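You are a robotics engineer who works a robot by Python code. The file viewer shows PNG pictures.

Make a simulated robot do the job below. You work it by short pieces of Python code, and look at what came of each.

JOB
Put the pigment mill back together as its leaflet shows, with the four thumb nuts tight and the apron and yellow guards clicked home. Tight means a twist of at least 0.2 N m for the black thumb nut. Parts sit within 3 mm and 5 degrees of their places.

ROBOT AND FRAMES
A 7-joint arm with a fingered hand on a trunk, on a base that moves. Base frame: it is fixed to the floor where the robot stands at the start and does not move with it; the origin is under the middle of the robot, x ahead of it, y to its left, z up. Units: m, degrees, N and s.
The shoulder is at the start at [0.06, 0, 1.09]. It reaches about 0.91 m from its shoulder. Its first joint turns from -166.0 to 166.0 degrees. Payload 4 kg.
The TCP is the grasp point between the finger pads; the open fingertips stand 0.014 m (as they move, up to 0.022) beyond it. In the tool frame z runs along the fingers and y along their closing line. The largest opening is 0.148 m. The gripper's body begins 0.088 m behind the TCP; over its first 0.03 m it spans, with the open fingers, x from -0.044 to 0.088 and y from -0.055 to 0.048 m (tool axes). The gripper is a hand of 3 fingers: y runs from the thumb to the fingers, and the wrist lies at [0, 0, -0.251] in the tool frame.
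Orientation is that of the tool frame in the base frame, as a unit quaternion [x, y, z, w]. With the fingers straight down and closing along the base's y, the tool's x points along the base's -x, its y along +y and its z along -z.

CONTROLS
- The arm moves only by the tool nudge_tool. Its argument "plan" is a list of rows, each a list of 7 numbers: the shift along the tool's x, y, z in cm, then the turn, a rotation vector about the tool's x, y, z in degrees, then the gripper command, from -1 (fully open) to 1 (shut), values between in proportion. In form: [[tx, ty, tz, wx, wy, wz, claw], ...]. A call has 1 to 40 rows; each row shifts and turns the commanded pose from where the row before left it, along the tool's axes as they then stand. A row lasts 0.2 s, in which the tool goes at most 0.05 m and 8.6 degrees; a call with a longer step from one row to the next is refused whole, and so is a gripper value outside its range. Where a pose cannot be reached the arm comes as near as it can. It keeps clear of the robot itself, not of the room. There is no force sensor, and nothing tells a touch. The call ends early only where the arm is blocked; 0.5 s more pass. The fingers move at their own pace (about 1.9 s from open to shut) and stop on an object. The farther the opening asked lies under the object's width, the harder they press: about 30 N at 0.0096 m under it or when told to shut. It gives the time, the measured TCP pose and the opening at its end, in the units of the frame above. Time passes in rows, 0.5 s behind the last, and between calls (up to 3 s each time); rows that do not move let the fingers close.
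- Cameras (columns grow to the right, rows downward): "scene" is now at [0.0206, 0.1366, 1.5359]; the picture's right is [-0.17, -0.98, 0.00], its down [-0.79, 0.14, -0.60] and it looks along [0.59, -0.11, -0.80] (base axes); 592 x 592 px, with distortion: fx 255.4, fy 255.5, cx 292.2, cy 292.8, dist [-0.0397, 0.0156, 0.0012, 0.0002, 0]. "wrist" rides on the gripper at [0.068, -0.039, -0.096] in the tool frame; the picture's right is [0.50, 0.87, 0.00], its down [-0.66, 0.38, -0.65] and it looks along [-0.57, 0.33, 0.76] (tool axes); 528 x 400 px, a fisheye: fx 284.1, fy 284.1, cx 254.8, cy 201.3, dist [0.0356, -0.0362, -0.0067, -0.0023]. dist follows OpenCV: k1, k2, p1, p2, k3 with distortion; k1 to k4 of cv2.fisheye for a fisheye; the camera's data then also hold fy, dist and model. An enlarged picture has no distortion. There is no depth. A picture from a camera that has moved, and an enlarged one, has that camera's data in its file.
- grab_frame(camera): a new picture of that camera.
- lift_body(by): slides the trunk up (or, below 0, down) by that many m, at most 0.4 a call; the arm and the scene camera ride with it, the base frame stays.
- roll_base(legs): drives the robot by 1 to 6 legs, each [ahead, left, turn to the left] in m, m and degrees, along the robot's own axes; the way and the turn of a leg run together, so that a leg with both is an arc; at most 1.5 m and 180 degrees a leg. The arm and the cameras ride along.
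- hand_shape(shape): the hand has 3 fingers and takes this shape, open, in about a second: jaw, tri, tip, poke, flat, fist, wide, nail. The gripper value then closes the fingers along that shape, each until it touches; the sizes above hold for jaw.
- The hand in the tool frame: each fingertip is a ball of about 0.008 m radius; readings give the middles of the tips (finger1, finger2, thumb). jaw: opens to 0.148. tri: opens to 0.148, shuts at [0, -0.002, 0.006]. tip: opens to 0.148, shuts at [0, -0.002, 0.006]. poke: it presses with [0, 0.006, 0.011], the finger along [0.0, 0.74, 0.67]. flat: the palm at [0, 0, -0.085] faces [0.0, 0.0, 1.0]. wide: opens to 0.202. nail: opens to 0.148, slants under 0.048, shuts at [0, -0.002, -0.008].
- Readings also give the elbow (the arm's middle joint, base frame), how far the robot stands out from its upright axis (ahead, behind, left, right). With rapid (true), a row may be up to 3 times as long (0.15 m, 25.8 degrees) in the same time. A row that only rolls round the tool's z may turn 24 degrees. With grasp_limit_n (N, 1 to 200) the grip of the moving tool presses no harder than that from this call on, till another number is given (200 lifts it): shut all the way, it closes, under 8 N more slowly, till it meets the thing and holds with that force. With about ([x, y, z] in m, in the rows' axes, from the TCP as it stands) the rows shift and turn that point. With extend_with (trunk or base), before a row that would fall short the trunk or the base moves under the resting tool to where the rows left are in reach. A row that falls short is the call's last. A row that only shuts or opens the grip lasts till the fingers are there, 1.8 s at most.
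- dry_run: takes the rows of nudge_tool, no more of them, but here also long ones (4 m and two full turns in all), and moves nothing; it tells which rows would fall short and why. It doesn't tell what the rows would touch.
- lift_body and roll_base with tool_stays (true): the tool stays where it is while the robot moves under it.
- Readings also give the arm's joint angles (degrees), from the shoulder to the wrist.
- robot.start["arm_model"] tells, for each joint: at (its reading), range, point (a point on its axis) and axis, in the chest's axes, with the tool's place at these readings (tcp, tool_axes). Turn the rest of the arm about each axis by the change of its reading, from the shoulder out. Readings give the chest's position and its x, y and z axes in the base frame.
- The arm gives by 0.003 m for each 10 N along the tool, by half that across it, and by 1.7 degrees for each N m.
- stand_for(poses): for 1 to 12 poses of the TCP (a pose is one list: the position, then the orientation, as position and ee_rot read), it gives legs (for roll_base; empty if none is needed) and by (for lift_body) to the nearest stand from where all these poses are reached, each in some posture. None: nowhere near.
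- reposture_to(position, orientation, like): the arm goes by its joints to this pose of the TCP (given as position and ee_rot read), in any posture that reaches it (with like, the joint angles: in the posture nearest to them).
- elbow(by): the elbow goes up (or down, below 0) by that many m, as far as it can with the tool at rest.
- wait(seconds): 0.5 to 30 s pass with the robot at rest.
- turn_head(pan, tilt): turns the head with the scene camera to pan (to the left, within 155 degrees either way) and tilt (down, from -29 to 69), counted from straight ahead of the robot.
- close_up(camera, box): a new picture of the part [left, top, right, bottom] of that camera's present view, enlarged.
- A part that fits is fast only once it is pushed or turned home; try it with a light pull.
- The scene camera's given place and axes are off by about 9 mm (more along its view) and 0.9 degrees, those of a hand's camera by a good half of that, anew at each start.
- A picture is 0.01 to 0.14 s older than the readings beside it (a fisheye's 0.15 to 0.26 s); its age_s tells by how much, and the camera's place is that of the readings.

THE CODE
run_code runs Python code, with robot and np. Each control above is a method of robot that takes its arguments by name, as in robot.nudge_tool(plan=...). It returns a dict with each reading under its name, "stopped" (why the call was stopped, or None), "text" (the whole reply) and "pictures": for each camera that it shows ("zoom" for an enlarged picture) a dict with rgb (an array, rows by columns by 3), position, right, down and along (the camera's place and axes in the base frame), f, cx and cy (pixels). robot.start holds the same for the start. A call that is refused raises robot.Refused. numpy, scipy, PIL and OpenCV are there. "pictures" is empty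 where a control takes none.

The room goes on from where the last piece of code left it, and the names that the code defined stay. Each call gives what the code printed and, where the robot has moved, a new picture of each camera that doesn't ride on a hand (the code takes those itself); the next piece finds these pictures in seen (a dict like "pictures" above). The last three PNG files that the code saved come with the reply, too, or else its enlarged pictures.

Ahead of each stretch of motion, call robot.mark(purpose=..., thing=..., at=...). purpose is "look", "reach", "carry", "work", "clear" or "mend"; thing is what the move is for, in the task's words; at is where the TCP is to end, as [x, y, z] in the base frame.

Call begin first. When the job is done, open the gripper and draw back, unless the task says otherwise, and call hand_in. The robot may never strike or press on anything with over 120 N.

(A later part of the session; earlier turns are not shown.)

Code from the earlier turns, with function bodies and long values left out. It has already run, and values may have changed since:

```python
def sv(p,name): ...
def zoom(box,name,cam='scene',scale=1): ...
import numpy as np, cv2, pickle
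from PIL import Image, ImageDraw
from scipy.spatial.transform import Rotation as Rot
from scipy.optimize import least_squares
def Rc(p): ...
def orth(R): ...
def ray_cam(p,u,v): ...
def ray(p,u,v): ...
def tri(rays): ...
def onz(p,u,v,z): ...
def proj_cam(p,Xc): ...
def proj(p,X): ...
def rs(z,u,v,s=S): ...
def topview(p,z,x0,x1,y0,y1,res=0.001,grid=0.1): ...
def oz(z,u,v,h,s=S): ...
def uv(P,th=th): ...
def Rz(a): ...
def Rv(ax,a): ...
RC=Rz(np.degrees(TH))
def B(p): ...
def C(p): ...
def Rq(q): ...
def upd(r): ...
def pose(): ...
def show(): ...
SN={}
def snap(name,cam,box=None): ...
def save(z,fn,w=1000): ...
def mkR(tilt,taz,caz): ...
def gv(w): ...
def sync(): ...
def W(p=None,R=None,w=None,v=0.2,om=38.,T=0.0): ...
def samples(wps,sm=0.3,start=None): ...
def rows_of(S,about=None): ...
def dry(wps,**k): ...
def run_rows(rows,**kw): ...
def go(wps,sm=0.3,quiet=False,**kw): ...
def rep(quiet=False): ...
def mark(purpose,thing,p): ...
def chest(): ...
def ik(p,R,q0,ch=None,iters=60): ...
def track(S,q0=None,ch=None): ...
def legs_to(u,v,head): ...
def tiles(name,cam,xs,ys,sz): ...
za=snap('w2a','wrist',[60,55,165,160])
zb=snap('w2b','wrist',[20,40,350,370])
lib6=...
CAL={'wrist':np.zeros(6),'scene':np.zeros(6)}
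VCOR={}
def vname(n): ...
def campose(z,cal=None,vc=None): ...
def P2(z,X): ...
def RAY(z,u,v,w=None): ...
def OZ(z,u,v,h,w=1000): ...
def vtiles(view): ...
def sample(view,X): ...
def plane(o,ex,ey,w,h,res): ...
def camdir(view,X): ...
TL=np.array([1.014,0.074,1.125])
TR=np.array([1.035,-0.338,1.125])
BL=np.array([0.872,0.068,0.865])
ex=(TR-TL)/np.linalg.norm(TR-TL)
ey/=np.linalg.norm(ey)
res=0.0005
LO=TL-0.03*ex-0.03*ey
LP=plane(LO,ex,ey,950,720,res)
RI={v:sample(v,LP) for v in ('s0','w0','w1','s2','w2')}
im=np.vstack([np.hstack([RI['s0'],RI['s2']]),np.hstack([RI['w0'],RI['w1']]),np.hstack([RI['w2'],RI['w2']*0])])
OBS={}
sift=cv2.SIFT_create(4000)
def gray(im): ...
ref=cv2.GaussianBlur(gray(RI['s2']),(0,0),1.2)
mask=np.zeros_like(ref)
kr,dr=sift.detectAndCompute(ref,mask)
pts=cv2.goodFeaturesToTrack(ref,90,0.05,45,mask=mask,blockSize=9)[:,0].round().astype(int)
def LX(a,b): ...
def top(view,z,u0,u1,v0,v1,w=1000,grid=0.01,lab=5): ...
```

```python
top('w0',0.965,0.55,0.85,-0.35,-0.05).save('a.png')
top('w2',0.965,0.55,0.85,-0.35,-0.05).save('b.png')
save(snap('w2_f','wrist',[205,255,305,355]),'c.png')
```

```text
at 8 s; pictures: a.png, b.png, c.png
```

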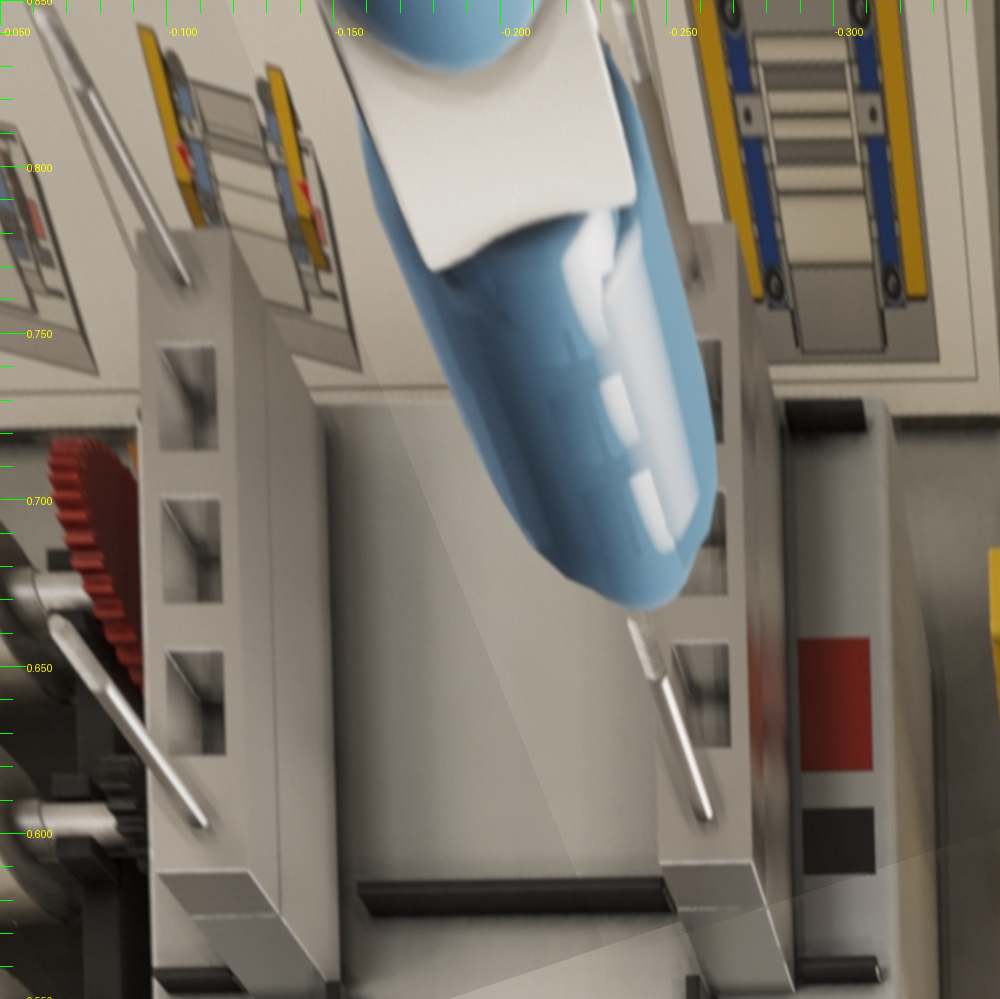

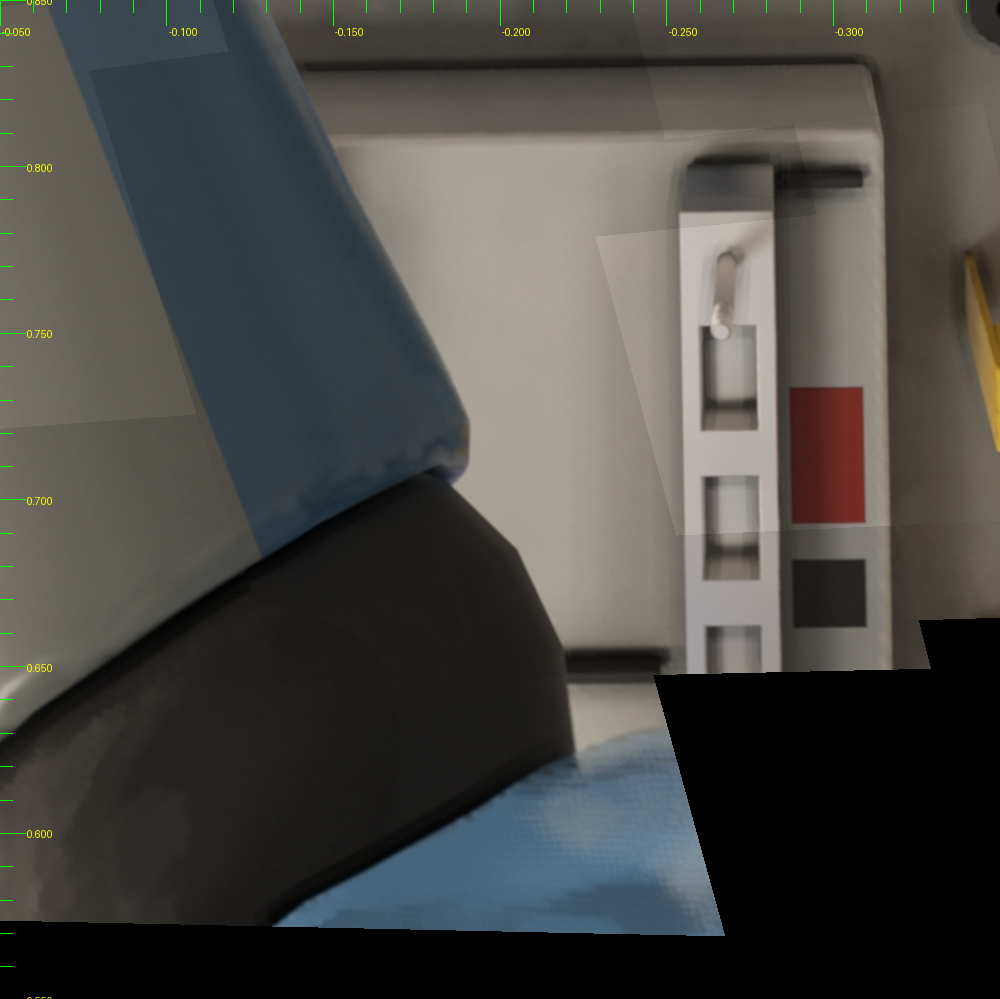

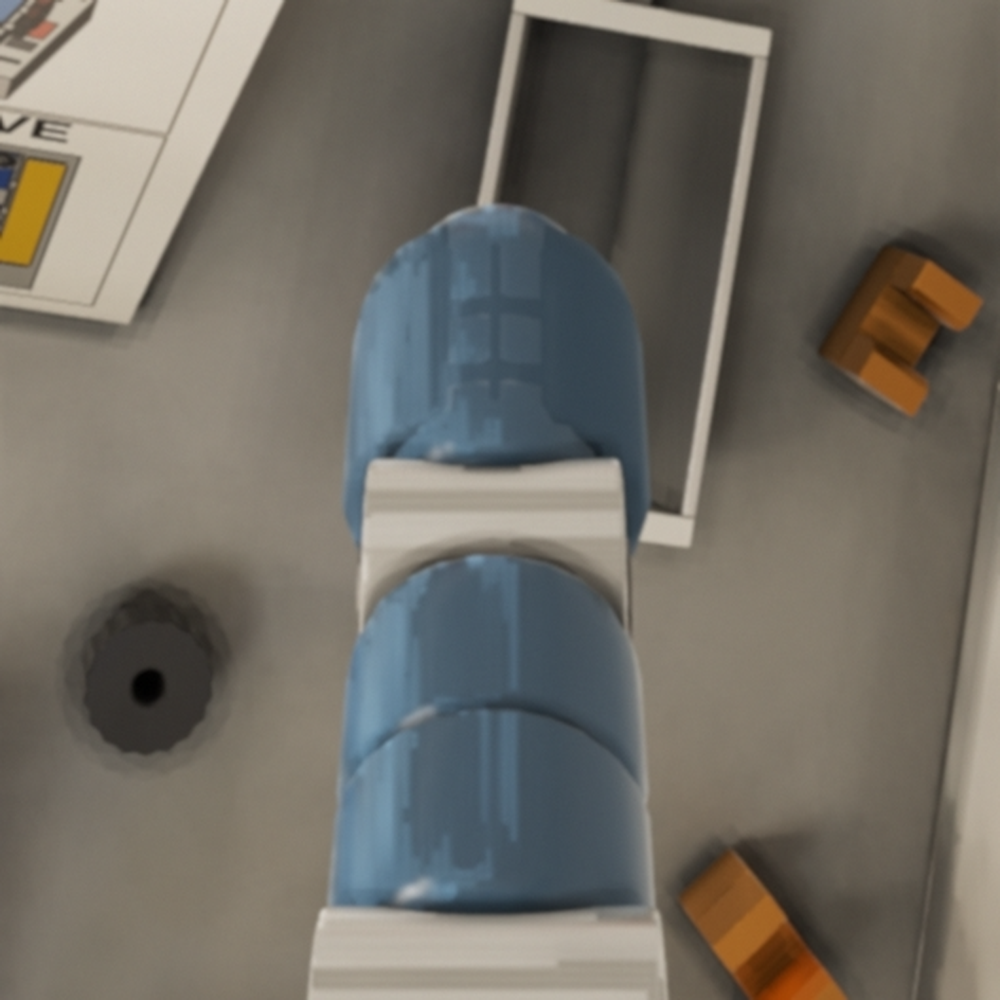

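```python
MP={'s0':dict(L1=[(187,336),(241,335),(188,438),(242,437)],L2=[(188,485),(242,484),(188,587),(243,586)],L3=[(188,633),(243,632),(189,735),(244,734)],
 R1=[(679,324),(735,323),(679,427),(735,425)],R2=[(680,473),(736,472),(680,576),(736,575)],R3=[(680,622),(736,621),(680,725),(736,724)],
 rL=[(168,224),(259,222),(170,848),(262,846)],rR=[(661,211),(753,209),(662,839),(754,837)],redL=[(39,456),(112,454),(39,592),(113,590)],blkL=[(39,629),(113,628),(39,697),(113,695)],nutR=[(829,404)]),
's2':dict(L1=[(186,327),(240,326),(187,430),(241,428)],L2=[(188,474),(241,473),(188,576),(242,575)],L3=[(189,621),(243,620),(190,722),(244,721)],
 R1=[(672,319),(727,318),(673,421),(727,420)],R2=[(673,467),(728,466),(674,568),(728,567)],R3=[(674,614),(729,613),(675,715),(729,714)],
 rL=[(166,215),(257,213),(171,832),(262,831)],rR=[(654,207),(745,206),(657,827),(748,825)],redL=[(81,401),(153,400),(82,536),(154,535)],blkL=[(82,573),(154,572),(83,641),(155,640)],
 redR=[None,(795,528),None,(796,662)],blkR=[None,(796,701),None,(797,768)],nutR=[(906,308)],capA=[(156,268),(606,249)]),
'w1':dict(L1=[(188,358),(244,357),(189,461),(245,460)],L2=[(189,507),(245,506),(189,610),(246,609)],L3=[(190,656),(246,655),(190,760),(246,759)],
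 R1=[(685,354),(741,353),(686,458),(742,457)],R2=[(686,504),(743,503),(687,607),(743,607)],R3=[(688,654),(744,653),(689,758),(745,757)],
 rL=[(170,245),(263,244),(172,872),(266,871)],rR=[(666,241),(759,240),(671,871),None],redL=[(110,351),None,(110,485)],blkL=[(111,522),None,(111,589)],redR=[None,(828,484),None,(829,619)],blkR=[None,(829,657)],nutR=[(954,182)],capA=[(221,124),(661,109)]),
'w0':dict(L1=[(157,344),(215,343),(160,451),(218,450)],L2=[(161,498),(220,497),(164,604),(222,603)],L3=[(165,651),(223,651),(168,756),(226,755)],R3=[(671,643),(728,642),(674,748),(731,747)],
 rL=[(135,230),(231,229),(156,872),(249,871)],rR=[None,(737,222),(660,862),(753,861)],redR=[(797,638),(869,637),(800,772),(872,771)],blkR=[(802,808),(874,807),(803,875),(875,874)]),
'w2':dict(R1=[(700,326),(756,325),(702,431),(758,430)],R2=[(703,476),(760,475),(705,580),(761,579)],R3=[(706,626),(762,625)],rR=[(680,212),(774,211)],redR=[(789,387),(863,387),(791,523),(865,522)],blkR=[(792,560),(866,559),(793,627),(867,627)])}
for v,D in MP.items():
    for n,L in D.items():
        for i,c in enumerate(L):
            if c: OBS.setdefault('m%s.%d'%(n,i),{})[v]=camdir(v,np.array([0.85-c[1]*0.0003,-0.05-c[0]*0.0003,0.965]))
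lib7=r'''
def obs_px(name,z,u,v,w=1000):
    s=w/z['rgb'].shape[1]; OBS.setdefault(name,{})[vname(z['name'])]=ray_cam(z,(u+.5)/s-.5,(v+.5)/s-.5)
def tripoint(n):
    rays=[]
    for v,d in OBS[n].items():
        o,R=campose(vtiles(v)[0]); rays.append((o,R@d))
    return tri(rays)
TOOLOBS=[]  # (point in the tool frame, direction in the wrist camera frame)
PT={}
def BA(sig_t=0.0007,sig_r=0.2,verbose=True):
    names=[n for n in OBS if len(OBS[n])>=2]; views=sorted({v for n in names for v in OBS[n]})
    Z={v:vtiles(v)[0] for v in views}
    idx={v:[i for i,n in enumerate(names) if v in OBS[n]] for v in views}
    D={v:np.array([OBS[names[i]][v] for i in idx[v]]) for v in views}
    Wt={v:np.array([1/(0.0003 if names[i][0]=='L' else 0.0007) for i in idx[v]]) for v in views}
    def f(x,ret=False):
        A=np.zeros((len(names),3,3)); b=np.zeros((len(names),3)); Ms={}; os_={}
        for k,v in enumerate(views):
            o,R=campose(Z[v],x[:6] if Z[v]['cam']=='wrist' else x[6:12],x[12+6*k:18+6*k]); d=D[v]@R.T
            M=np.eye(3)-d[:,:,None]*d[:,None,:]; Ms[v]=M; os_[v]=o; A[idx[v]]+=M; b[idx[v]]+=M@o
        X=np.linalg.solve(A,b[...,None])[...,0]; r=[]
        for v in views:
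            e=X[idx[v]]-os_[v]; r.append((np.einsum('nij,nj->ni',Ms[v],e)/np.linalg.norm(e,axis=1)[:,None]*Wt[v][:,None]).ravel())
        if ret: return X,r
        r=[np.sign(a)*np.sqrt(2*4*(np.sqrt(1+a*a/4)-1)) for a in r]
        r.append(x[:6]/np.r_[[0.004]*3,[np.radians(0.5)]*3]); r.append(x[6:12]/np.r_[[0.007]*3,[np.radians(0.8)]*3])
        r.append((x[12:].reshape(-1,6)/np.r_[[sig_t]*3,[np.radians(sig_r)]*3]).ravel())
        for Xt,d,sg in TOOLOBS:
            o=MO+MR@x[:3]; R=MR@Rot.from_rotvec(x[3:6]).as_matrix(); dd=R@d; e=Xt-o; r.append((e-dd*(dd@e))/sg)
        return np.concatenate(r)
    x0=np.r_[CAL['wrist'],CAL['scene'],np.concatenate([VCOR.get(v,np.zeros(6)) for v in views])]
    s=least_squares(f,x0,x_scale=0.001); x=s.x
    CAL['wrist']=x[:6]; CAL['scene']=x[6:12]
    for k,v in enumerate(views): VCOR[v]=x[12+6*k:18+6*k]
    X,r=f(x,True)
    for n,p in zip(names,X): PT[n]=p
    sd=np.sqrt(np.diag(np.linalg.inv(s.jac.T@s.jac)))
    fm=lambda a:np.r_[a[:3]*1000,np.degrees(a[3:])].round(2)
    if verbose:
        print('wrist',fm(x[:6]),'+-',fm(sd[:6])); print('scene',fm(x[6:12]),'+-',fm(sd[6:12]))
        for v,a in zip(views,r): print(v,len(a)//3,'rms',np.sqrt(np.mean(a**2)).round(2),'max',np.abs(a).max().round(1),fm(VCOR[v]))
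'''
open('lib.py','a').write(lib7); exec(lib7)
for v in ('w0','w1','w2'):
    z=SN[v]; Rt=Rq(z['st']['ee_rot']); print(Rt.T@(z['position']-np.array(z['st']['position'])), (Rt.T@orth(Rc(z))).T.ravel(), z['st']['ee_rot'])
Ms=[(Rq(SN[v]['st']['ee_rot']).T@(SN[v]['position']-np.array(SN[v]['st']['position'])),Rq(SN[v]['st']['ee_rot']).T@orth(Rc(SN[v]))) for v in ('w0','w1','w2')]
MO=np.mean([m[0] for m in Ms],0); MR=orth(np.mean([m[1] for m in Ms],0))
BA()
for n in PT:
    if n[0]=='m': print(n,PT[n])
```

```text
[ 0.068  -0.0384 -0.0971] [ 0.5016  0.8651  0.0002 -0.6542  0.3795 -0.6542 -0.566   0.328   0.7563] [0.001, 1.0, 0.0, 0.0]
[ 0.0668 -0.0399 -0.0951] [ 0.5015  0.8652  0.0026 -0.6541  0.3811 -0.6534 -0.5663  0.3259  0.757 ] [0.902, -0.097, 0.418, -0.043]
[ 0.0685 -0.0393 -0.0945] [ 0.5019  0.8649  0.0018 -0.6557  0.3818 -0.6514 -0.5641  0.3257  0.7587] [0.908, -0.007, 0.411, -0.084]
wrist [-0.01 -2.08  7.16  0.42 -0.48  0.04] +- [1.17 1.27 3.24 0.12 0.13 0.17]
scene [  6.02  -0.71 -22.7   -0.92  -0.39  -0.09] +- [1.31 1.59 3.56 0.16 0.17 0.2 ]
s0 126 rms 0.11 max 0.5 [-1.51  0.91  0.46  0.03  0.03  0.01]
s2 133 rms 0.15 max 0.8 [ 1.52 -0.63 -0.28  0.01  0.02  0.01]
w0 91 rms 0.18 max 0.7 [ 0.19  0.03 -0.37 -0.05  0.06 -0.19]
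w1 117 rms 0.26 max 1.0 [ 1.59 -0.93 -0.21 -0.06 -0.05  0.4 ]
w2 73 rms 0.24 max 1.0 [-1.79  0.62  0.4  -0.05  0.09 -0.3 ]
mL1.0 [ 0.7503 -0.1038  0.9521]
mL1.1 [ 0.7509 -0.1207  0.9518]
mL1.2 [ 0.7188 -0.1043  0.9521]
mL1.3 [ 0.7194 -0.1212  0.9518]
mL2.0 [ 0.7048 -0.1045  0.9521]
mL2.1 [ 0.7055 -0.1214  0.9517]
mL2.2 [ 0.6734 -0.1048  0.952 ]
mL2.3 [ 0.6739 -0.1219  0.9518]
mL3.0 [ 0.6594 -0.1051  0.952 ]
mL3.1 [ 0.6599 -0.1221  0.9518]
mL3.2 [ 0.6279 -0.1056  0.9523]
mL3.3 [ 0.6283 -0.1227  0.9521]
mR1.0 [ 0.7527 -0.2552  0.9521]
mR1.1 [ 0.753  -0.2723  0.9521]
mR1.2 [ 0.721  -0.2556  0.9524]
mR1.3 [ 0.7214 -0.2726  0.9524]
mR2.0 [ 0.7071 -0.2559  0.9522]
mR2.1 [ 0.7075 -0.2732  0.9521]
mR2.2 [ 0.6758 -0.2565  0.9523]
mR2.3 [ 0.676  -0.2735  0.9523]
mR3.0 [ 0.6616 -0.2567  0.9523]
mR3.1 [ 0.662  -0.2738  0.9523]
mR3.2 [ 0.6301 -0.2571  0.9525]
mR3.3 [ 0.6305 -0.2742  0.9524]
mrL.0 [ 0.7848 -0.0975  0.9518]
mrL.1 [ 0.7855 -0.1259  0.9516]
mrL.2 [ 0.594  -0.1004  0.9515]
mrL.3 [ 0.5943 -0.1288  0.9516]
mrR.0 [ 0.7871 -0.2492  0.952 ]
mrR.1 [ 0.7876 -0.2776  0.952 ]
mrR.2 [ 0.5958 -0.2522  0.9522]
mrR.3 [ 0.596  -0.2804  0.9525]
mredL.0 [ 0.7562 -0.0699  0.9149]
mredL.1 [ 0.7564 -0.0939  0.915 ]
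mredL.2 [ 0.7119 -0.0704  0.9148]
mredL.3 [ 0.7117 -0.0945  0.9155]
mblkL.0 [ 0.6998 -0.0706  0.9148]
mblkL.1 [ 0.6996 -0.0946  0.9154]
mblkL.2 [ 0.6777 -0.0709  0.9146]
mblkL.3 [ 0.6773 -0.0949  0.9156]
mnutR.0 [ 0.8246 -0.3613  0.8686]
mredR.1 [ 0.7143 -0.3067  0.9154]
mredR.3 [ 0.67   -0.3073  0.9154]
mblkR.1 [ 0.6577 -0.3076  0.9153]
mblkR.3 [ 0.6355 -0.308   0.9154]
mcapA.0 [ 0.8459 -0.0951  0.8602]
mcapA.1 [ 0.8526 -0.2566  0.8602]
mredR.0 [ 0.7141 -0.2825  0.9153]
mredR.2 [ 0.6695 -0.2831  0.9153]
mblkR.0 [ 0.6575 -0.2835  0.9154]
mblkR.2 [ 0.6354 -0.2836  0.9152]
at 8 s; pictures: none, as the robot has not moved
```

```python
lib8=r'''
def toolpose(z):
    """corrected tool pose (cart frame) of a picture's readings"""
    st=z['st']; p=C(st['position']); R=RC.T@Rq(st['ee_rot'])
    vc=VCOR.get(vname(z['name']))
    if z['cam']=='wrist':
        R=RC.T@orth(Rc(z))@MR.T; p=C(z['position'])-R@MO
        if vc is not None:
            piv=C(st['position']); D=Rot.from_rotvec(vc[3:]).as_matrix(); p=piv+D@(p-piv)+vc[:3]; R=D@R
    return p,R
def ball(o,c,r,n=48):
    d=c-o; L=np.linalg.norm(d); d=d/L; a=np.cross(d,[0.3,0.5,0.8]); a/=np.linalg.norm(a); b=np.cross(d,a)
    t=np.linspace(0,2*np.pi,n)[:,None]; return c-d*r*r/L+r*np.sqrt(1-(r/L)**2)*(a*np.cos(t)+b*np.sin(t))
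def draw(z,lines,w=1000,col=(0,255,0),im=None):
    if im is None:
        im=Image.fromarray(z['rgb']); im=im.resize((w,int(round(im.height*w/im.width))),Image.LANCZOS)
    s=im.width/z['rgb'].shape[1]; d=ImageDraw.Draw(im); o,R=campose(z)
    for L in lines:
        L=np.atleast_2d(L)
        if len(L)==2: L=np.linspace(L[0],L[1],8)
        if ((L-o)@R[:,2]).min()<0.005: continue
        q=(P2(z,L)+.5)*s-.5
        if len(q)==1: x,y=q[0]; d.line([(x-6,y),(x+6,y)],fill=col); d.line([(x,y-6),(x,y+6)],fill=col)
        else: d.line([tuple(a) for a in q],fill=col,width=1)
    return im
def tiplines(z,r=0.008):
    p,R=toolpose(z); o,_=campose(z)
    return [ball(o,p+R@np.array(t),r) for t in z['st']['fingertips']]+[p+R@np.array(t) for t in z['st']['fingertips']]
def hcat(ims):
    im=Image.new('RGB',(sum(i.width for i in ims),max(i.height for i in ims))); x=0
    for i in ims: im.paste(i,(x,0)); x+=i.width
    return im
'''
open('lib.py','a').write(lib8); exec(lib8)
# the given camera place is more exact than the rounded quaternion: refit the nominal mount
zt=[snap('w2_t0','wrist',[400,65,490,155]),snap('w2_t1','wrist',[210,260,300,350]),snap('w2_t2','wrist',[20,70,110,160])]
hcat([draw(z,tiplines(z),600) for z in zt]).save('a.png')
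zh=snap('s2_h','scene',[270,70,370,170]); draw(zh,tiplines(zh)).save('b.png')
print(MO,MR)
```

```text
[ 0.0678 -0.0392 -0.0956] [[ 0.5017 -0.6547 -0.5655]
 [ 0.8651  0.3808  0.3266]
 [ 0.0015 -0.653   0.7574]]
at 8 s; pictures: a.png, b.png
```

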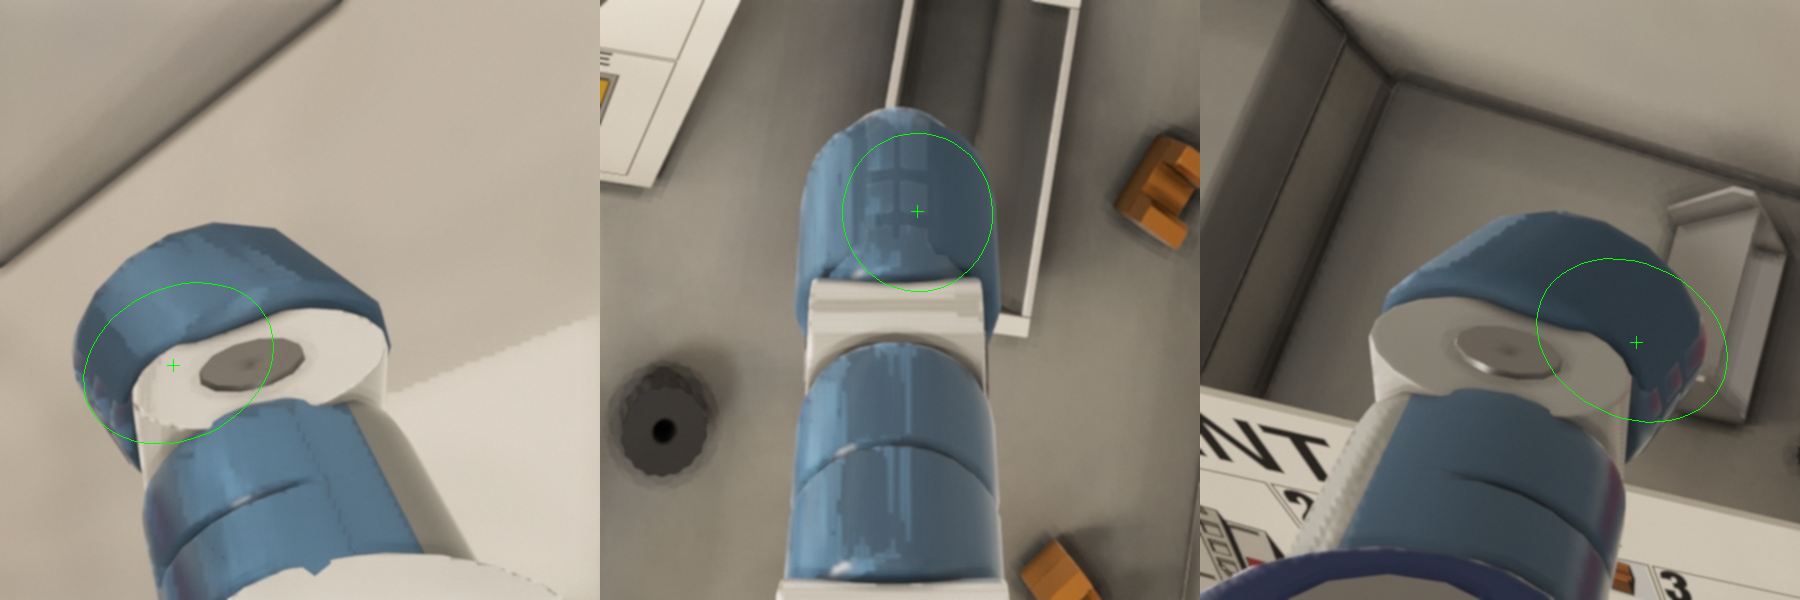

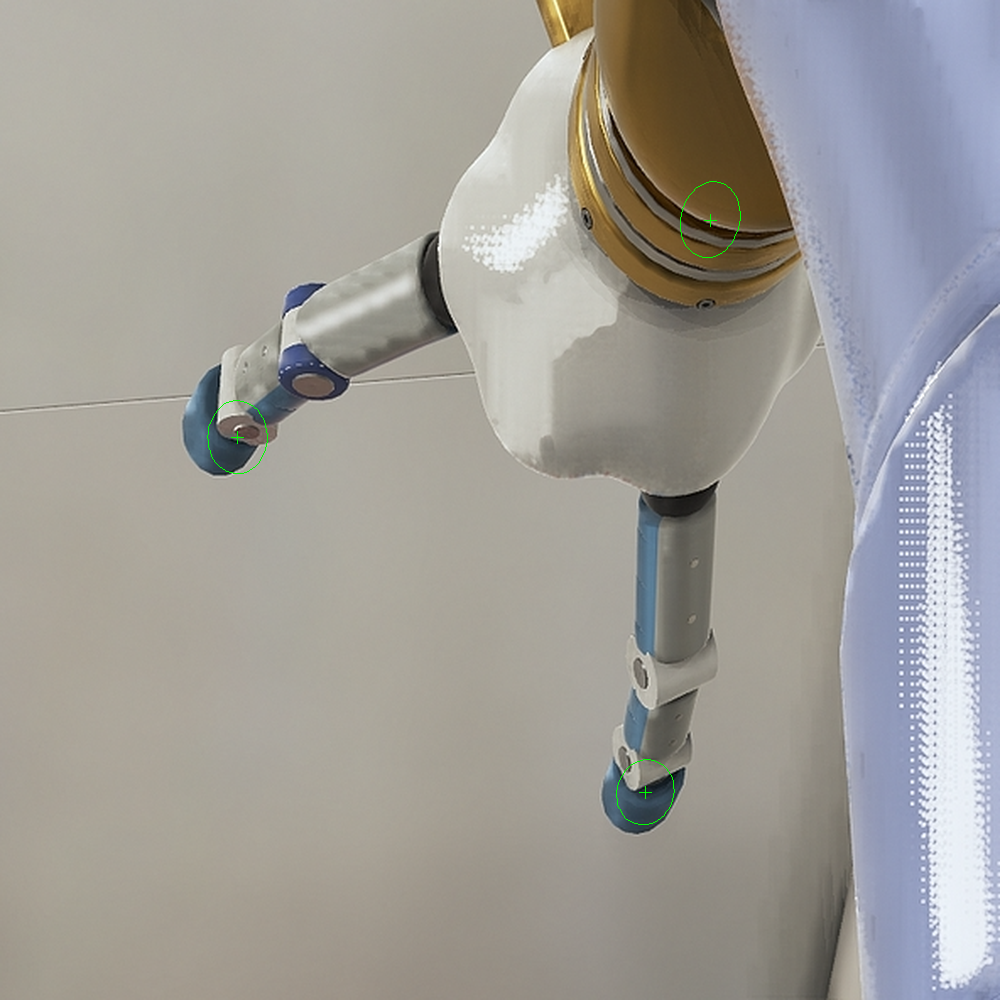

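```python
print(SN['w0']['position'],Rc(SN['w0']).T); print(SN['s2']['position'],Rc(SN['s2']).T)
Rt=orth(np.array(robot.start['arm_model']['tool_axes']).T); print(Rt.T@(SN['w0']['position']-np.array([0.3456,-0.3151,1.1978])),(Rt.T@orth(Rc(SN['w0']))).T)
VCOR.clear(); BA(sig_t=0.00003,sig_r=0.005)
VCOR.clear(); BA(sig_t=0.003,sig_r=0.3)
```

```text
[ 0.2773 -0.3536  1.2938] [[-0.4999  0.8661 -0.0002]
 [ 0.6549  0.3782  0.6542]
 [ 0.5667  0.3269 -0.7563]]
Traceback (most recent call last):
  File "code21", line 2, in <module>
    print(SN['w0']['position'],Rc(SN['w0']).T); print(SN['s2']['position'],Rc(SN['s2']).T)
                                                      ~~^^^^^^
KeyError: 's2'
at 8 s; pictures: none, as the robot has not moved
```

```python
print(SN['s2_0']['position'],Rc(SN['s2_0']).T)
Rt=orth(np.array(robot.start['arm_model']['tool_axes']).T); print(Rt.T@(SN['w0']['position']-np.array([0.3456,-0.3151,1.1978])),(Rt.T@orth(Rc(SN['w0']))).T)
VCOR.clear(); BA(sig_t=0.00003,sig_r=0.005); print(PT['mL1.0'],PT['mcapA.0'])
VCOR.clear(); BA(sig_t=0.003,sig_r=0.3); print(PT['mL1.0'],PT['mcapA.0'])
```

```text
[ 0.2842 -0.0286  1.5358] [[ 0.0218 -0.9998 -0.0001]
 [-0.7993 -0.0173 -0.6007]
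 [ 0.6006  0.0132 -0.7994]]
[ 0.0682 -0.0386 -0.096 ] [[ 0.5006  0.8657 -0.0001]
 [-0.655   0.3787 -0.6538]
 [-0.566   0.3274  0.7566]]
wrist [-0.75  1.14 -8.27  0.54 -0.31  0.09] +- [0.78 0.88 3.06 0.01 0.02 0.05]
scene [  4.36  -7.68 -41.65  -1.25  -0.4    0.  ] +- [0.41 0.93 3.28 0.03 0.03 0.05]
s0 126 rms 0.84 max 2.0 [-0.08  0.07 -0.04  0.02  0.03  0.01]
s2 133 rms 0.71 max 2.2 [ 0.09 -0.05  0.04 -0.01 -0.04 -0.01]
w0 91 rms 1.18 max 6.0 [ 0.    0.   -0.    0.01  0.01 -0.02]
w1 117 rms 2.11 max 6.8 [ 0.09 -0.05 -0.07 -0.03 -0.01  0.05]
w2 73 rms 1.71 max 6.0 [-0.1   0.03  0.08  0.02  0.02 -0.02]
[ 0.7458 -0.1005  0.9637] [ 0.8423 -0.0914  0.8696]
wrist [-0.08 -0.07  6.36  0.41 -0.43  0.05] +- [2.26 2.64 3.38 0.17 0.19 0.31]
scene [  5.96  -1.84 -17.81  -0.83  -0.34  -0.08] +- [3.39 3.52 4.56 0.25 0.26 0.35]
s0 126 rms 0.11 max 0.4 [-1.68  0.44  1.42  0.04  0.04  0.01]
s2 133 rms 0.15 max 0.7 [-0.12 -0.88  1.4   0.02  0.06  0.03]
w0 91 rms 0.18 max 0.7 [ 1.78  0.83 -2.06 -0.15 -0.   -0.24]
w1 117 rms 0.25 max 1.0 [ 2.8  -1.44 -0.88 -0.05 -0.11  0.4 ]
w2 73 rms 0.23 max 1.0 [-2.77  1.05  0.12 -0.07  0.01 -0.32]
[ 0.7494 -0.1051  0.9549] [ 0.8444 -0.0966  0.8639]
at 8 s; pictures: none, as the robot has not moved
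```

```python
for w,s in (('w1','s1'),('w2','s2_0')):
    Rs=orth(Rc(SN[s])); print(Rs.T@(SN[w]['position']-SN[s]['position']), np.degrees(Rot.from_matrix(Rs.T@orth(Rc(SN[w]))).as_rotvec()))
    st=SN[w]['st']; print('  cam yaw',np.degrees(np.arctan2(Rs[1,2],Rs[0,2])),st['robot x, y, heading'],st['chest position'],st['chest axes'],st['head pan, tilt'])
for n in ('w2','w2_0','w2_24','w2_t0','w1','w1_0','w1_24','w0','w0_3','s0','s1','s2_0','s2_h'): print(n,SN[n]['position'],SN[n]['along'],SN[n]['age_s'])
print(SN['w1']['st']['t'])
# do the tiles of one view agree with each other? compare the full fisheye with the tiles
def tile_vs_full(view,ti):
    z=SN[ti]; f=SN[view]; h,w=z['rgb'].shape[:2]; a,b=np.meshgrid(np.arange(w),np.arange(h))
    d=np.stack([(a-z['cx'])/z['f'],(b-z['cy'])/z['f'],np.ones_like(a,float)],-1)
    q=proj_cam(f,d.reshape(-1,3)).reshape(h,w,2).astype(np.float32); im=cv2.remap(f['rgb'],q[...,0],q[...,1],cv2.INTER_CUBIC)
    return cv2.phaseCorrelate(gray(im).astype(np.float32),cv2.GaussianBlur(gray(z['rgb']),(0,0),4).astype(np.float32),cv2.createHanningWindow((w,h),cv2.CV_32F))[0],z['f']
for t in ('w1_0','w1_5','w1_7','w1_10','w1_12','w1_18'): print(t,tile_vs_full('w1',t))
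```

```text
[ 0.0655 -0.5039  0.5385] [-26.4663   4.2552 -25.4197]
  cam yaw -10.057249986029163 [-0.0004, 0.0013, 0.1] [0.0004, 0.0007, 1.0908] [[1.0, 0.0, -0.0002], [0.0, 1.0, 0.0], [0.0002, 0.0, 1.0]] [-10.1, 53.0]
[ 0.0655 -0.5052  0.5393] [-26.3373   4.2719 -25.5234]
  cam yaw 1.257885343482263 [0.288, -0.1695, 11.2] [0.2897, -0.1663, 1.0911] [[0.9806, 0.1959, -0.001], [-0.1959, 0.9806, 0.0003], [0.0011, -0.0001, 1.0]] [-10.1, 53.0]
w2 [ 1.0133 -0.0782  1.4081] [ 0.2117 -0.1637 -0.9636] 0.225
w2_0 [ 1.0133 -0.0782  1.4081] [ 0.2117 -0.1637 -0.9636] 0.225
w2_24 [ 1.0133 -0.0782  1.4081] [ 0.2117 -0.1637 -0.9636] 0.225
w2_t0 [ 1.0133 -0.0782  1.4081] [ 0.2117 -0.1637 -0.9636] 0.225
w1 [ 0.7248 -0.0547  1.409 ] [ 0.1745 -0.2018 -0.9638] 0.238
w1_0 [ 0.7248 -0.0547  1.409 ] [ 0.1745 -0.2018 -0.9638] 0.238
w1_24 [ 0.7248 -0.0547  1.409 ] [ 0.1745 -0.2018 -0.9638] 0.238
w0 [ 0.2773 -0.3536  1.2938] [ 0.5667  0.3269 -0.7563] 0.244
w0_3 [ 0.2773 -0.3536  1.2938] [ 0.5667  0.3269 -0.7563] 0.244
s0 [0.0206 0.1366 1.5359] [ 0.5927 -0.1051 -0.7985] 0.035
s1 [0.0209 0.1366 1.5359] [ 0.5925 -0.1051 -0.7987] 0.029
s2_0 [ 0.2842 -0.0286  1.5358] [ 0.6006  0.0132 -0.7994] 0.016
s2_h [ 0.2842 -0.0286  1.5358] [ 0.6006  0.0132 -0.7994] 0.016
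5.5
w1_0 ((0.22670609135423092, -0.004099961868689661), 719.3)
w1_5 ((2.0264765173729415, 0.16343776893364748), 1040.9)
w1_7 ((0.7538274121788504, 7.5670573124072575), 1473.5)
w1_10 ((0.16604835036719123, 0.13194867920276465), 1218.1)
w1_12 ((-0.35361722117949057, -0.1584989804232464), 1655.5)
w1_18 ((-1.6177568635351918, -0.02566419514835161), 1563.5)
at 8 s; pictures: none, as the robot has not moved
```

```python
r=upd(robot.wait(seconds=0.5)); print(r['text'])
tiles('w3','wrist',(30,80,150,220,270),(40,110,180,250,312),88); snap('w3','wrist')
tiles('s3','scene',(170,230,290),(170,230,280),98)
for n in ('w2','w3','s2_0','s3_0'): print(n,SN[n]['position'],SN[n]['along'],SN[n]['right'],SN[n]['age_s'])
def shift(a,b):
    A=gray(SN[a]['rgb']).astype(np.float32); Bb=gray(SN[b]['rgb']).astype(np.float32)
    M=np.eye(2,3,dtype=np.float32); cv2.findTransformECC(A,Bb,M,cv2.MOTION_TRANSLATION,(3,100,1e-6),None,5); return M[:,2]
for k in (10,11,12,16,21): print(k,shift('w2_%d'%k,'w3_%d'%k))
for k in (0,3,4): print(k,shift('s2_%d'%k,'s3_%d'%k))
```

```text
t: 8.5
position: [1.0405, -0.0969, 1.2905]
ee_rot: [0.907, -0.006, 0.412, -0.084]
width: 0.1479
shape: jaw
fingertips: [[0.0706, 0.0406, 0.0063], [-0.071, 0.0417, 0.0056], [0.0, -0.0821, 0.0061]]
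joint angles: [11.5, 28.0, 4.5, 53.8, 5.7, 49.0, 91.7]
elbow: [0.538, -0.1519, 1.3718]
trunk travel left (down, up): [-0.525, 0.065]
robot x, y, heading: [0.2878, -0.1694, 11.2]
stands out: [0.807, 0.322, 0.325, 0.308]
chest position: [0.2889, -0.1656, 1.0889]
chest axes: [[0.9807, 0.1957, 0.0], [-0.1957, 0.9807, -0.0001], [-0.0001, 0.0001, 1.0]]
head pan, tilt: [-10.1, 53.0]
w2 [ 1.0133 -0.0782  1.4081] [ 0.2117 -0.1637 -0.9636] [ 0.3824 -0.8934  0.2358] 0.225
w3 [ 1.0116 -0.0789  1.4101] [ 0.2125 -0.1649 -0.9632] [ 0.3811 -0.8936  0.237 ] 0.234
s2_0 [ 0.2842 -0.0286  1.5358] [ 0.6006  0.0132 -0.7994] [ 0.0218 -0.9998 -0.0001] 0.016
s3_0 [ 0.2824 -0.0283  1.5359] [ 0.6019  0.0129 -0.7985] [ 0.0215 -0.9998  0.0001] 0.026
10 [-6.8752 10.785 ]
11 [-15.3558  24.32  ]
12 [-13.4765  21.1865]
16 [-7.9975 16.3243]
21 [-6.6239 13.7191]
0 [0.8031 0.6007]
3 [0.3983 0.5036]
4 [0.385  0.0566]
at 8 s; pictures: scene, 165_zoom.png, 166_zoom.png, 167_zoom.png
```

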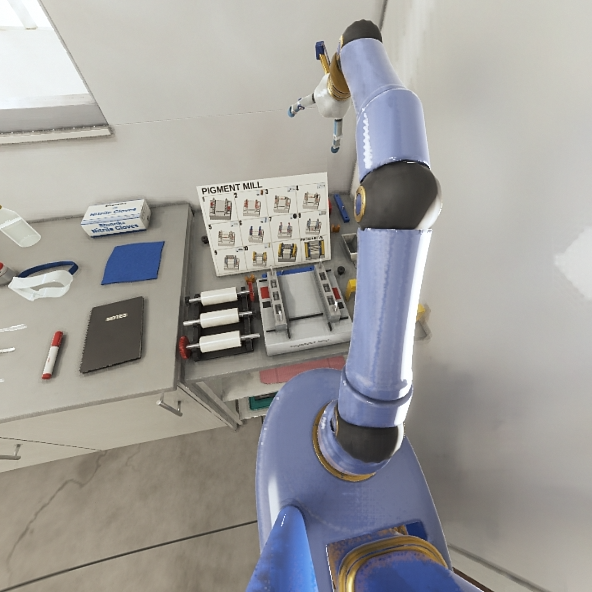

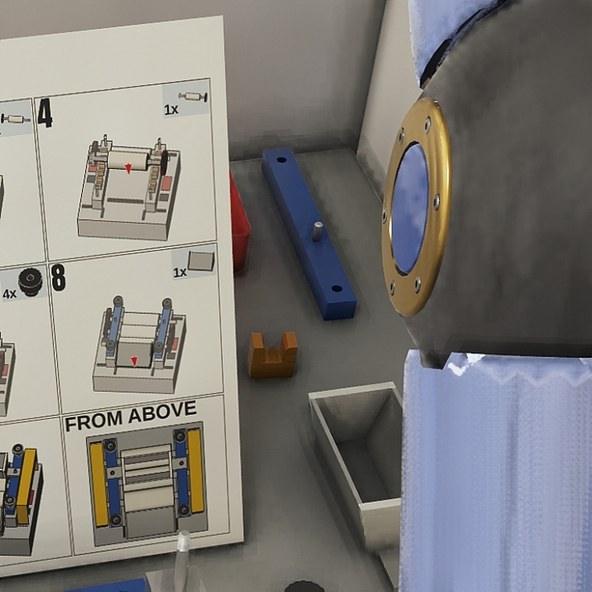

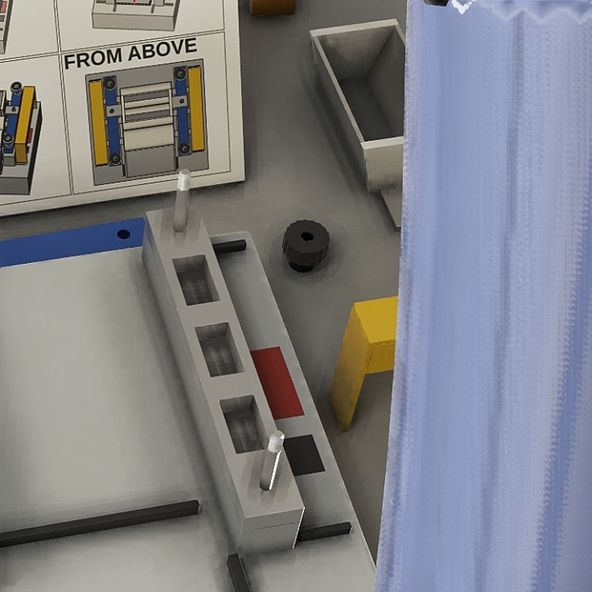

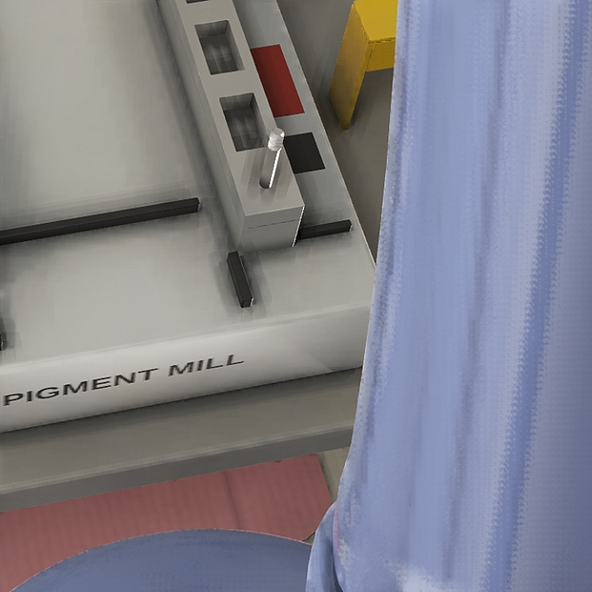

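```python
lib9=r'''
def gray(im): return cv2.cvtColor(im,cv2.COLOR_RGB2GRAY)
def transfer(name,vref,vnew,X,ex,ey,res=0.0003,half=16,sr=14,thr=0.8,blur=1.0):
    """match the patch about X (on the plane ex,ey) from view vref in view vnew; the point is taken as seen in vref"""
    n=np.cross(ex,ey); o,R=campose(vtiles(vref)[0]); d=R@OBS[name][vref]; X=o+d*((X-o)@n)/(d@n)
    T=gray(sample(vref,plane(X-half*res*(ex+ey),ex,ey,2*half+1,2*half+1,res))); m=half+sr
    S=gray(sample(vnew,plane(X-m*res*(ex+ey),ex,ey,2*m+1,2*m+1,res)))
    if (S==0).mean()>0.02 or T.std()<2: return None
    if blur: T=cv2.GaussianBlur(T,(0,0),blur); S=cv2.GaussianBlur(S,(0,0),blur)
    c=cv2.matchTemplate(S,T,cv2.TM_CCOEFF_NORMED); _,mx,_,(x,y)=cv2.minMaxLoc(c)
    if mx<thr or x in(0,2*sr) or y in(0,2*sr): return None
    dx=x-sr+0.5*(c[y,x-1]-c[y,x+1])/(c[y,x-1]-2*c[y,x]+c[y,x+1]); dy=y-sr+0.5*(c[y-1,x]-c[y+1,x])/(c[y-1,x]-2*c[y,x]+c[y+1,x])
    OBS[name][vnew]=camdir(vnew,X+res*(dx*ex+dy*ey)); return dx,dy,mx
LOOSE=set()
'''
open('lib.py','a').write(lib9); exec(lib9)
src=open('lib.py').read(); i=src.index('def BA('); j=src.index('def toolpose')
ba=src[i:j].replace("r.append((x[12:].reshape(-1,6)/np.r_[[sig_t]*3,[np.radians(sig_r)]*3]).ravel())","r.append((x[12:].reshape(-1,6)/np.array([np.r_[[0.01]*3,[0.03]*3] if v in LOOSE else np.r_[[sig_t]*3,[np.radians(sig_r)]*3] for v in views])).ravel())")
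open('lib.py','a').write(ba); exec(ba)
LOOSE|={'w1','w2'}
VCOR.clear(); BA(0.0001,0.01)
EX=np.array([0,-1.,0]); EY=np.array([-1.,0,0])
Lp=np.array([PT[n] for n in PT if n[0]=='L']); Lc=Lp.mean(0); nrm=np.linalg.svd(Lp-Lc)[2][2]; nrm*=-np.sign(nrm[0]); lex=np.cross([0,0,1.],nrm); lex/=np.linalg.norm(lex); ley=np.cross(lex,nrm)
print(nrm,lex,ley,np.std((Lp-Lc)@nrm))
for a,b in (('w2','w3'),('s2','s3')):
    k=0
    for n in list(OBS):
        if a in OBS[n] and n in PT:
            t=transfer(n,a,b,PT[n],*((lex,ley) if n[0]=='L' else (EX,EY)),res=0.0005,sr=20,thr=0.93); k+=t is not None
    print(b,k)
BA(0.0001,0.01); print(PT['mL1.0'],PT['mcapA.0'])
```

```text
wrist [ 0.64  0.7   7.48  0.42 -0.7   0.12] +- [2.73 2.74 3.36 0.12 0.14 0.15]
scene [  8.66  -2.23 -19.74  -0.85  -0.37  -0.09] +- [2.49 2.52 3.47 0.06 0.17 0.15]
s0 126 rms 0.11 max 0.5 [-0.   -0.    0.01  0.   -0.   -0.  ]
s2 133 rms 0.15 max 0.7 [-0.   -0.   -0.01 -0.    0.    0.  ]
w0 91 rms 0.18 max 0.7 [ 0.  0. -0. -0.  0. -0.]
w1 117 rms 0.25 max 1.0 [ 0.57 -2.07  1.69 -0.34 -0.12  0.44]
w2 73 rms 0.23 max 1.0 [-6.28  0.9   2.84 -0.35 -0.06 -0.28]
[-0.8664 -0.0105  0.4992] [ 0.0121 -0.9999  0.    ] [-0.4991 -0.006  -0.8665] 9.111503098742264e-05
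w3 63
s3 133
wrist [ 0.98  0.25  6.79  0.42 -0.57  0.25] +- [0.86 0.97 3.11 0.02 0.03 0.07]
scene [  9.11  -2.5  -20.9   -0.92  -0.5    0.03] +- [0.44 1.   3.33 0.03 0.03 0.07]
s0 126 rms 0.14 max 0.7 [-0.04  0.01  0.05  0.   -0.   -0.  ]
s2 133 rms 0.12 max 0.6 [ 0.04 -0.01 -0.02 -0.    0.    0.  ]
s3 133 rms 0.14 max 0.8 [-0.01  0.01 -0.02  0.    0.    0.  ]
w0 91 rms 0.22 max 0.9 [ 0.03 -0.   -0.05  0.    0.   -0.  ]
w1 117 rms 0.29 max 1.1 [-0.15 -1.48  0.82 -0.03 -0.07  0.56]
w2 73 rms 0.24 max 1.2 [-6.8   1.22  1.66 -0.05  0.01 -0.16]
w3 63 rms 0.23 max 0.9 [-0.02 -0.    0.05 -0.    0.    0.  ]
[ 0.7462 -0.1053  0.9584] [ 0.8409 -0.0966  0.8677]
at 8 s; pictures: none, as the robot has not moved
```

```python
lib10=r'''
def look(view,X,size,w=500,up=(0,0,1.)):
    """virtual upright picture of a view, centred on X"""
    z=vtiles(view)[0]; o,R=campose(z); X=np.array(X,float); d=X-o; L=np.linalg.norm(d); d/=L
    up=np.array(up,float)
    if abs(d@up)>0.97: up=np.array([1.,0,0])
    ex=np.cross(d,up); ex/=np.linalg.norm(ex); ey=np.cross(d,ex); res=size/w; O=X-(w/2)*res*(ex+ey)
    return dict(im=Image.fromarray(sample(view,plane(O,ex,ey,w,w,res))),o=o,O=O,ex=ex,ey=ey,res=res,d=d,L=L,view=view)
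def lray(l,a,b):
    d=l['O']+l['res']*(a*l['ex']+b*l['ey'])-l['o']; return l['o'],d/np.linalg.norm(d)
def lz(l,a,b,h):
    o,d=lray(l,a,b); return o+d*(h-o[2])/d[2]
def lproj(l,X):
    e=np.atleast_2d(X)-l['o']; e=e*(l['L']/(e@l['d']))[:,None]+l['o']-l['O']; return np.stack([e@l['ex'],e@l['ey']],1)/l['res']
def ldraw(l,lines,col=(0,255,0),im=None):
    im=l['im'].copy() if im is None else im; d=ImageDraw.Draw(im)
    for Ln in lines:
        q=lproj(l,Ln)
        if len(q)==1: x,y=q[0]; d.line([(x-5,y),(x+5,y)],fill=col); d.line([(x,y-5),(x,y+5)],fill=col)
        else: d.line([tuple(a) for a in q],fill=col,width=1)
    return im
def vcat(ims):
    im=Image.new('RGB',(max(i.width for i in ims),sum(i.height for i in ims))); y=0
    for i in ims: im.paste(i,(0,y)); y+=i.height
    return im
'''
open('lib.py','a').write(lib10); exec(lib10)
LK={v:look(v,[1.04,-0.42,0.866],0.07) for v in ('s3','w0','w1','w3')}
hcat([l['im'] for l in LK.values()]).save('a.png')
top('w1',0.88,0.72,1.12,-0.58,-0.3,w=900).save('b.png')
top('w3',0.88,0.72,1.32,-0.58,0.1,w=1100).save('c.png')
```

```text
at 8 s; pictures: a.png, b.png, c.png
```

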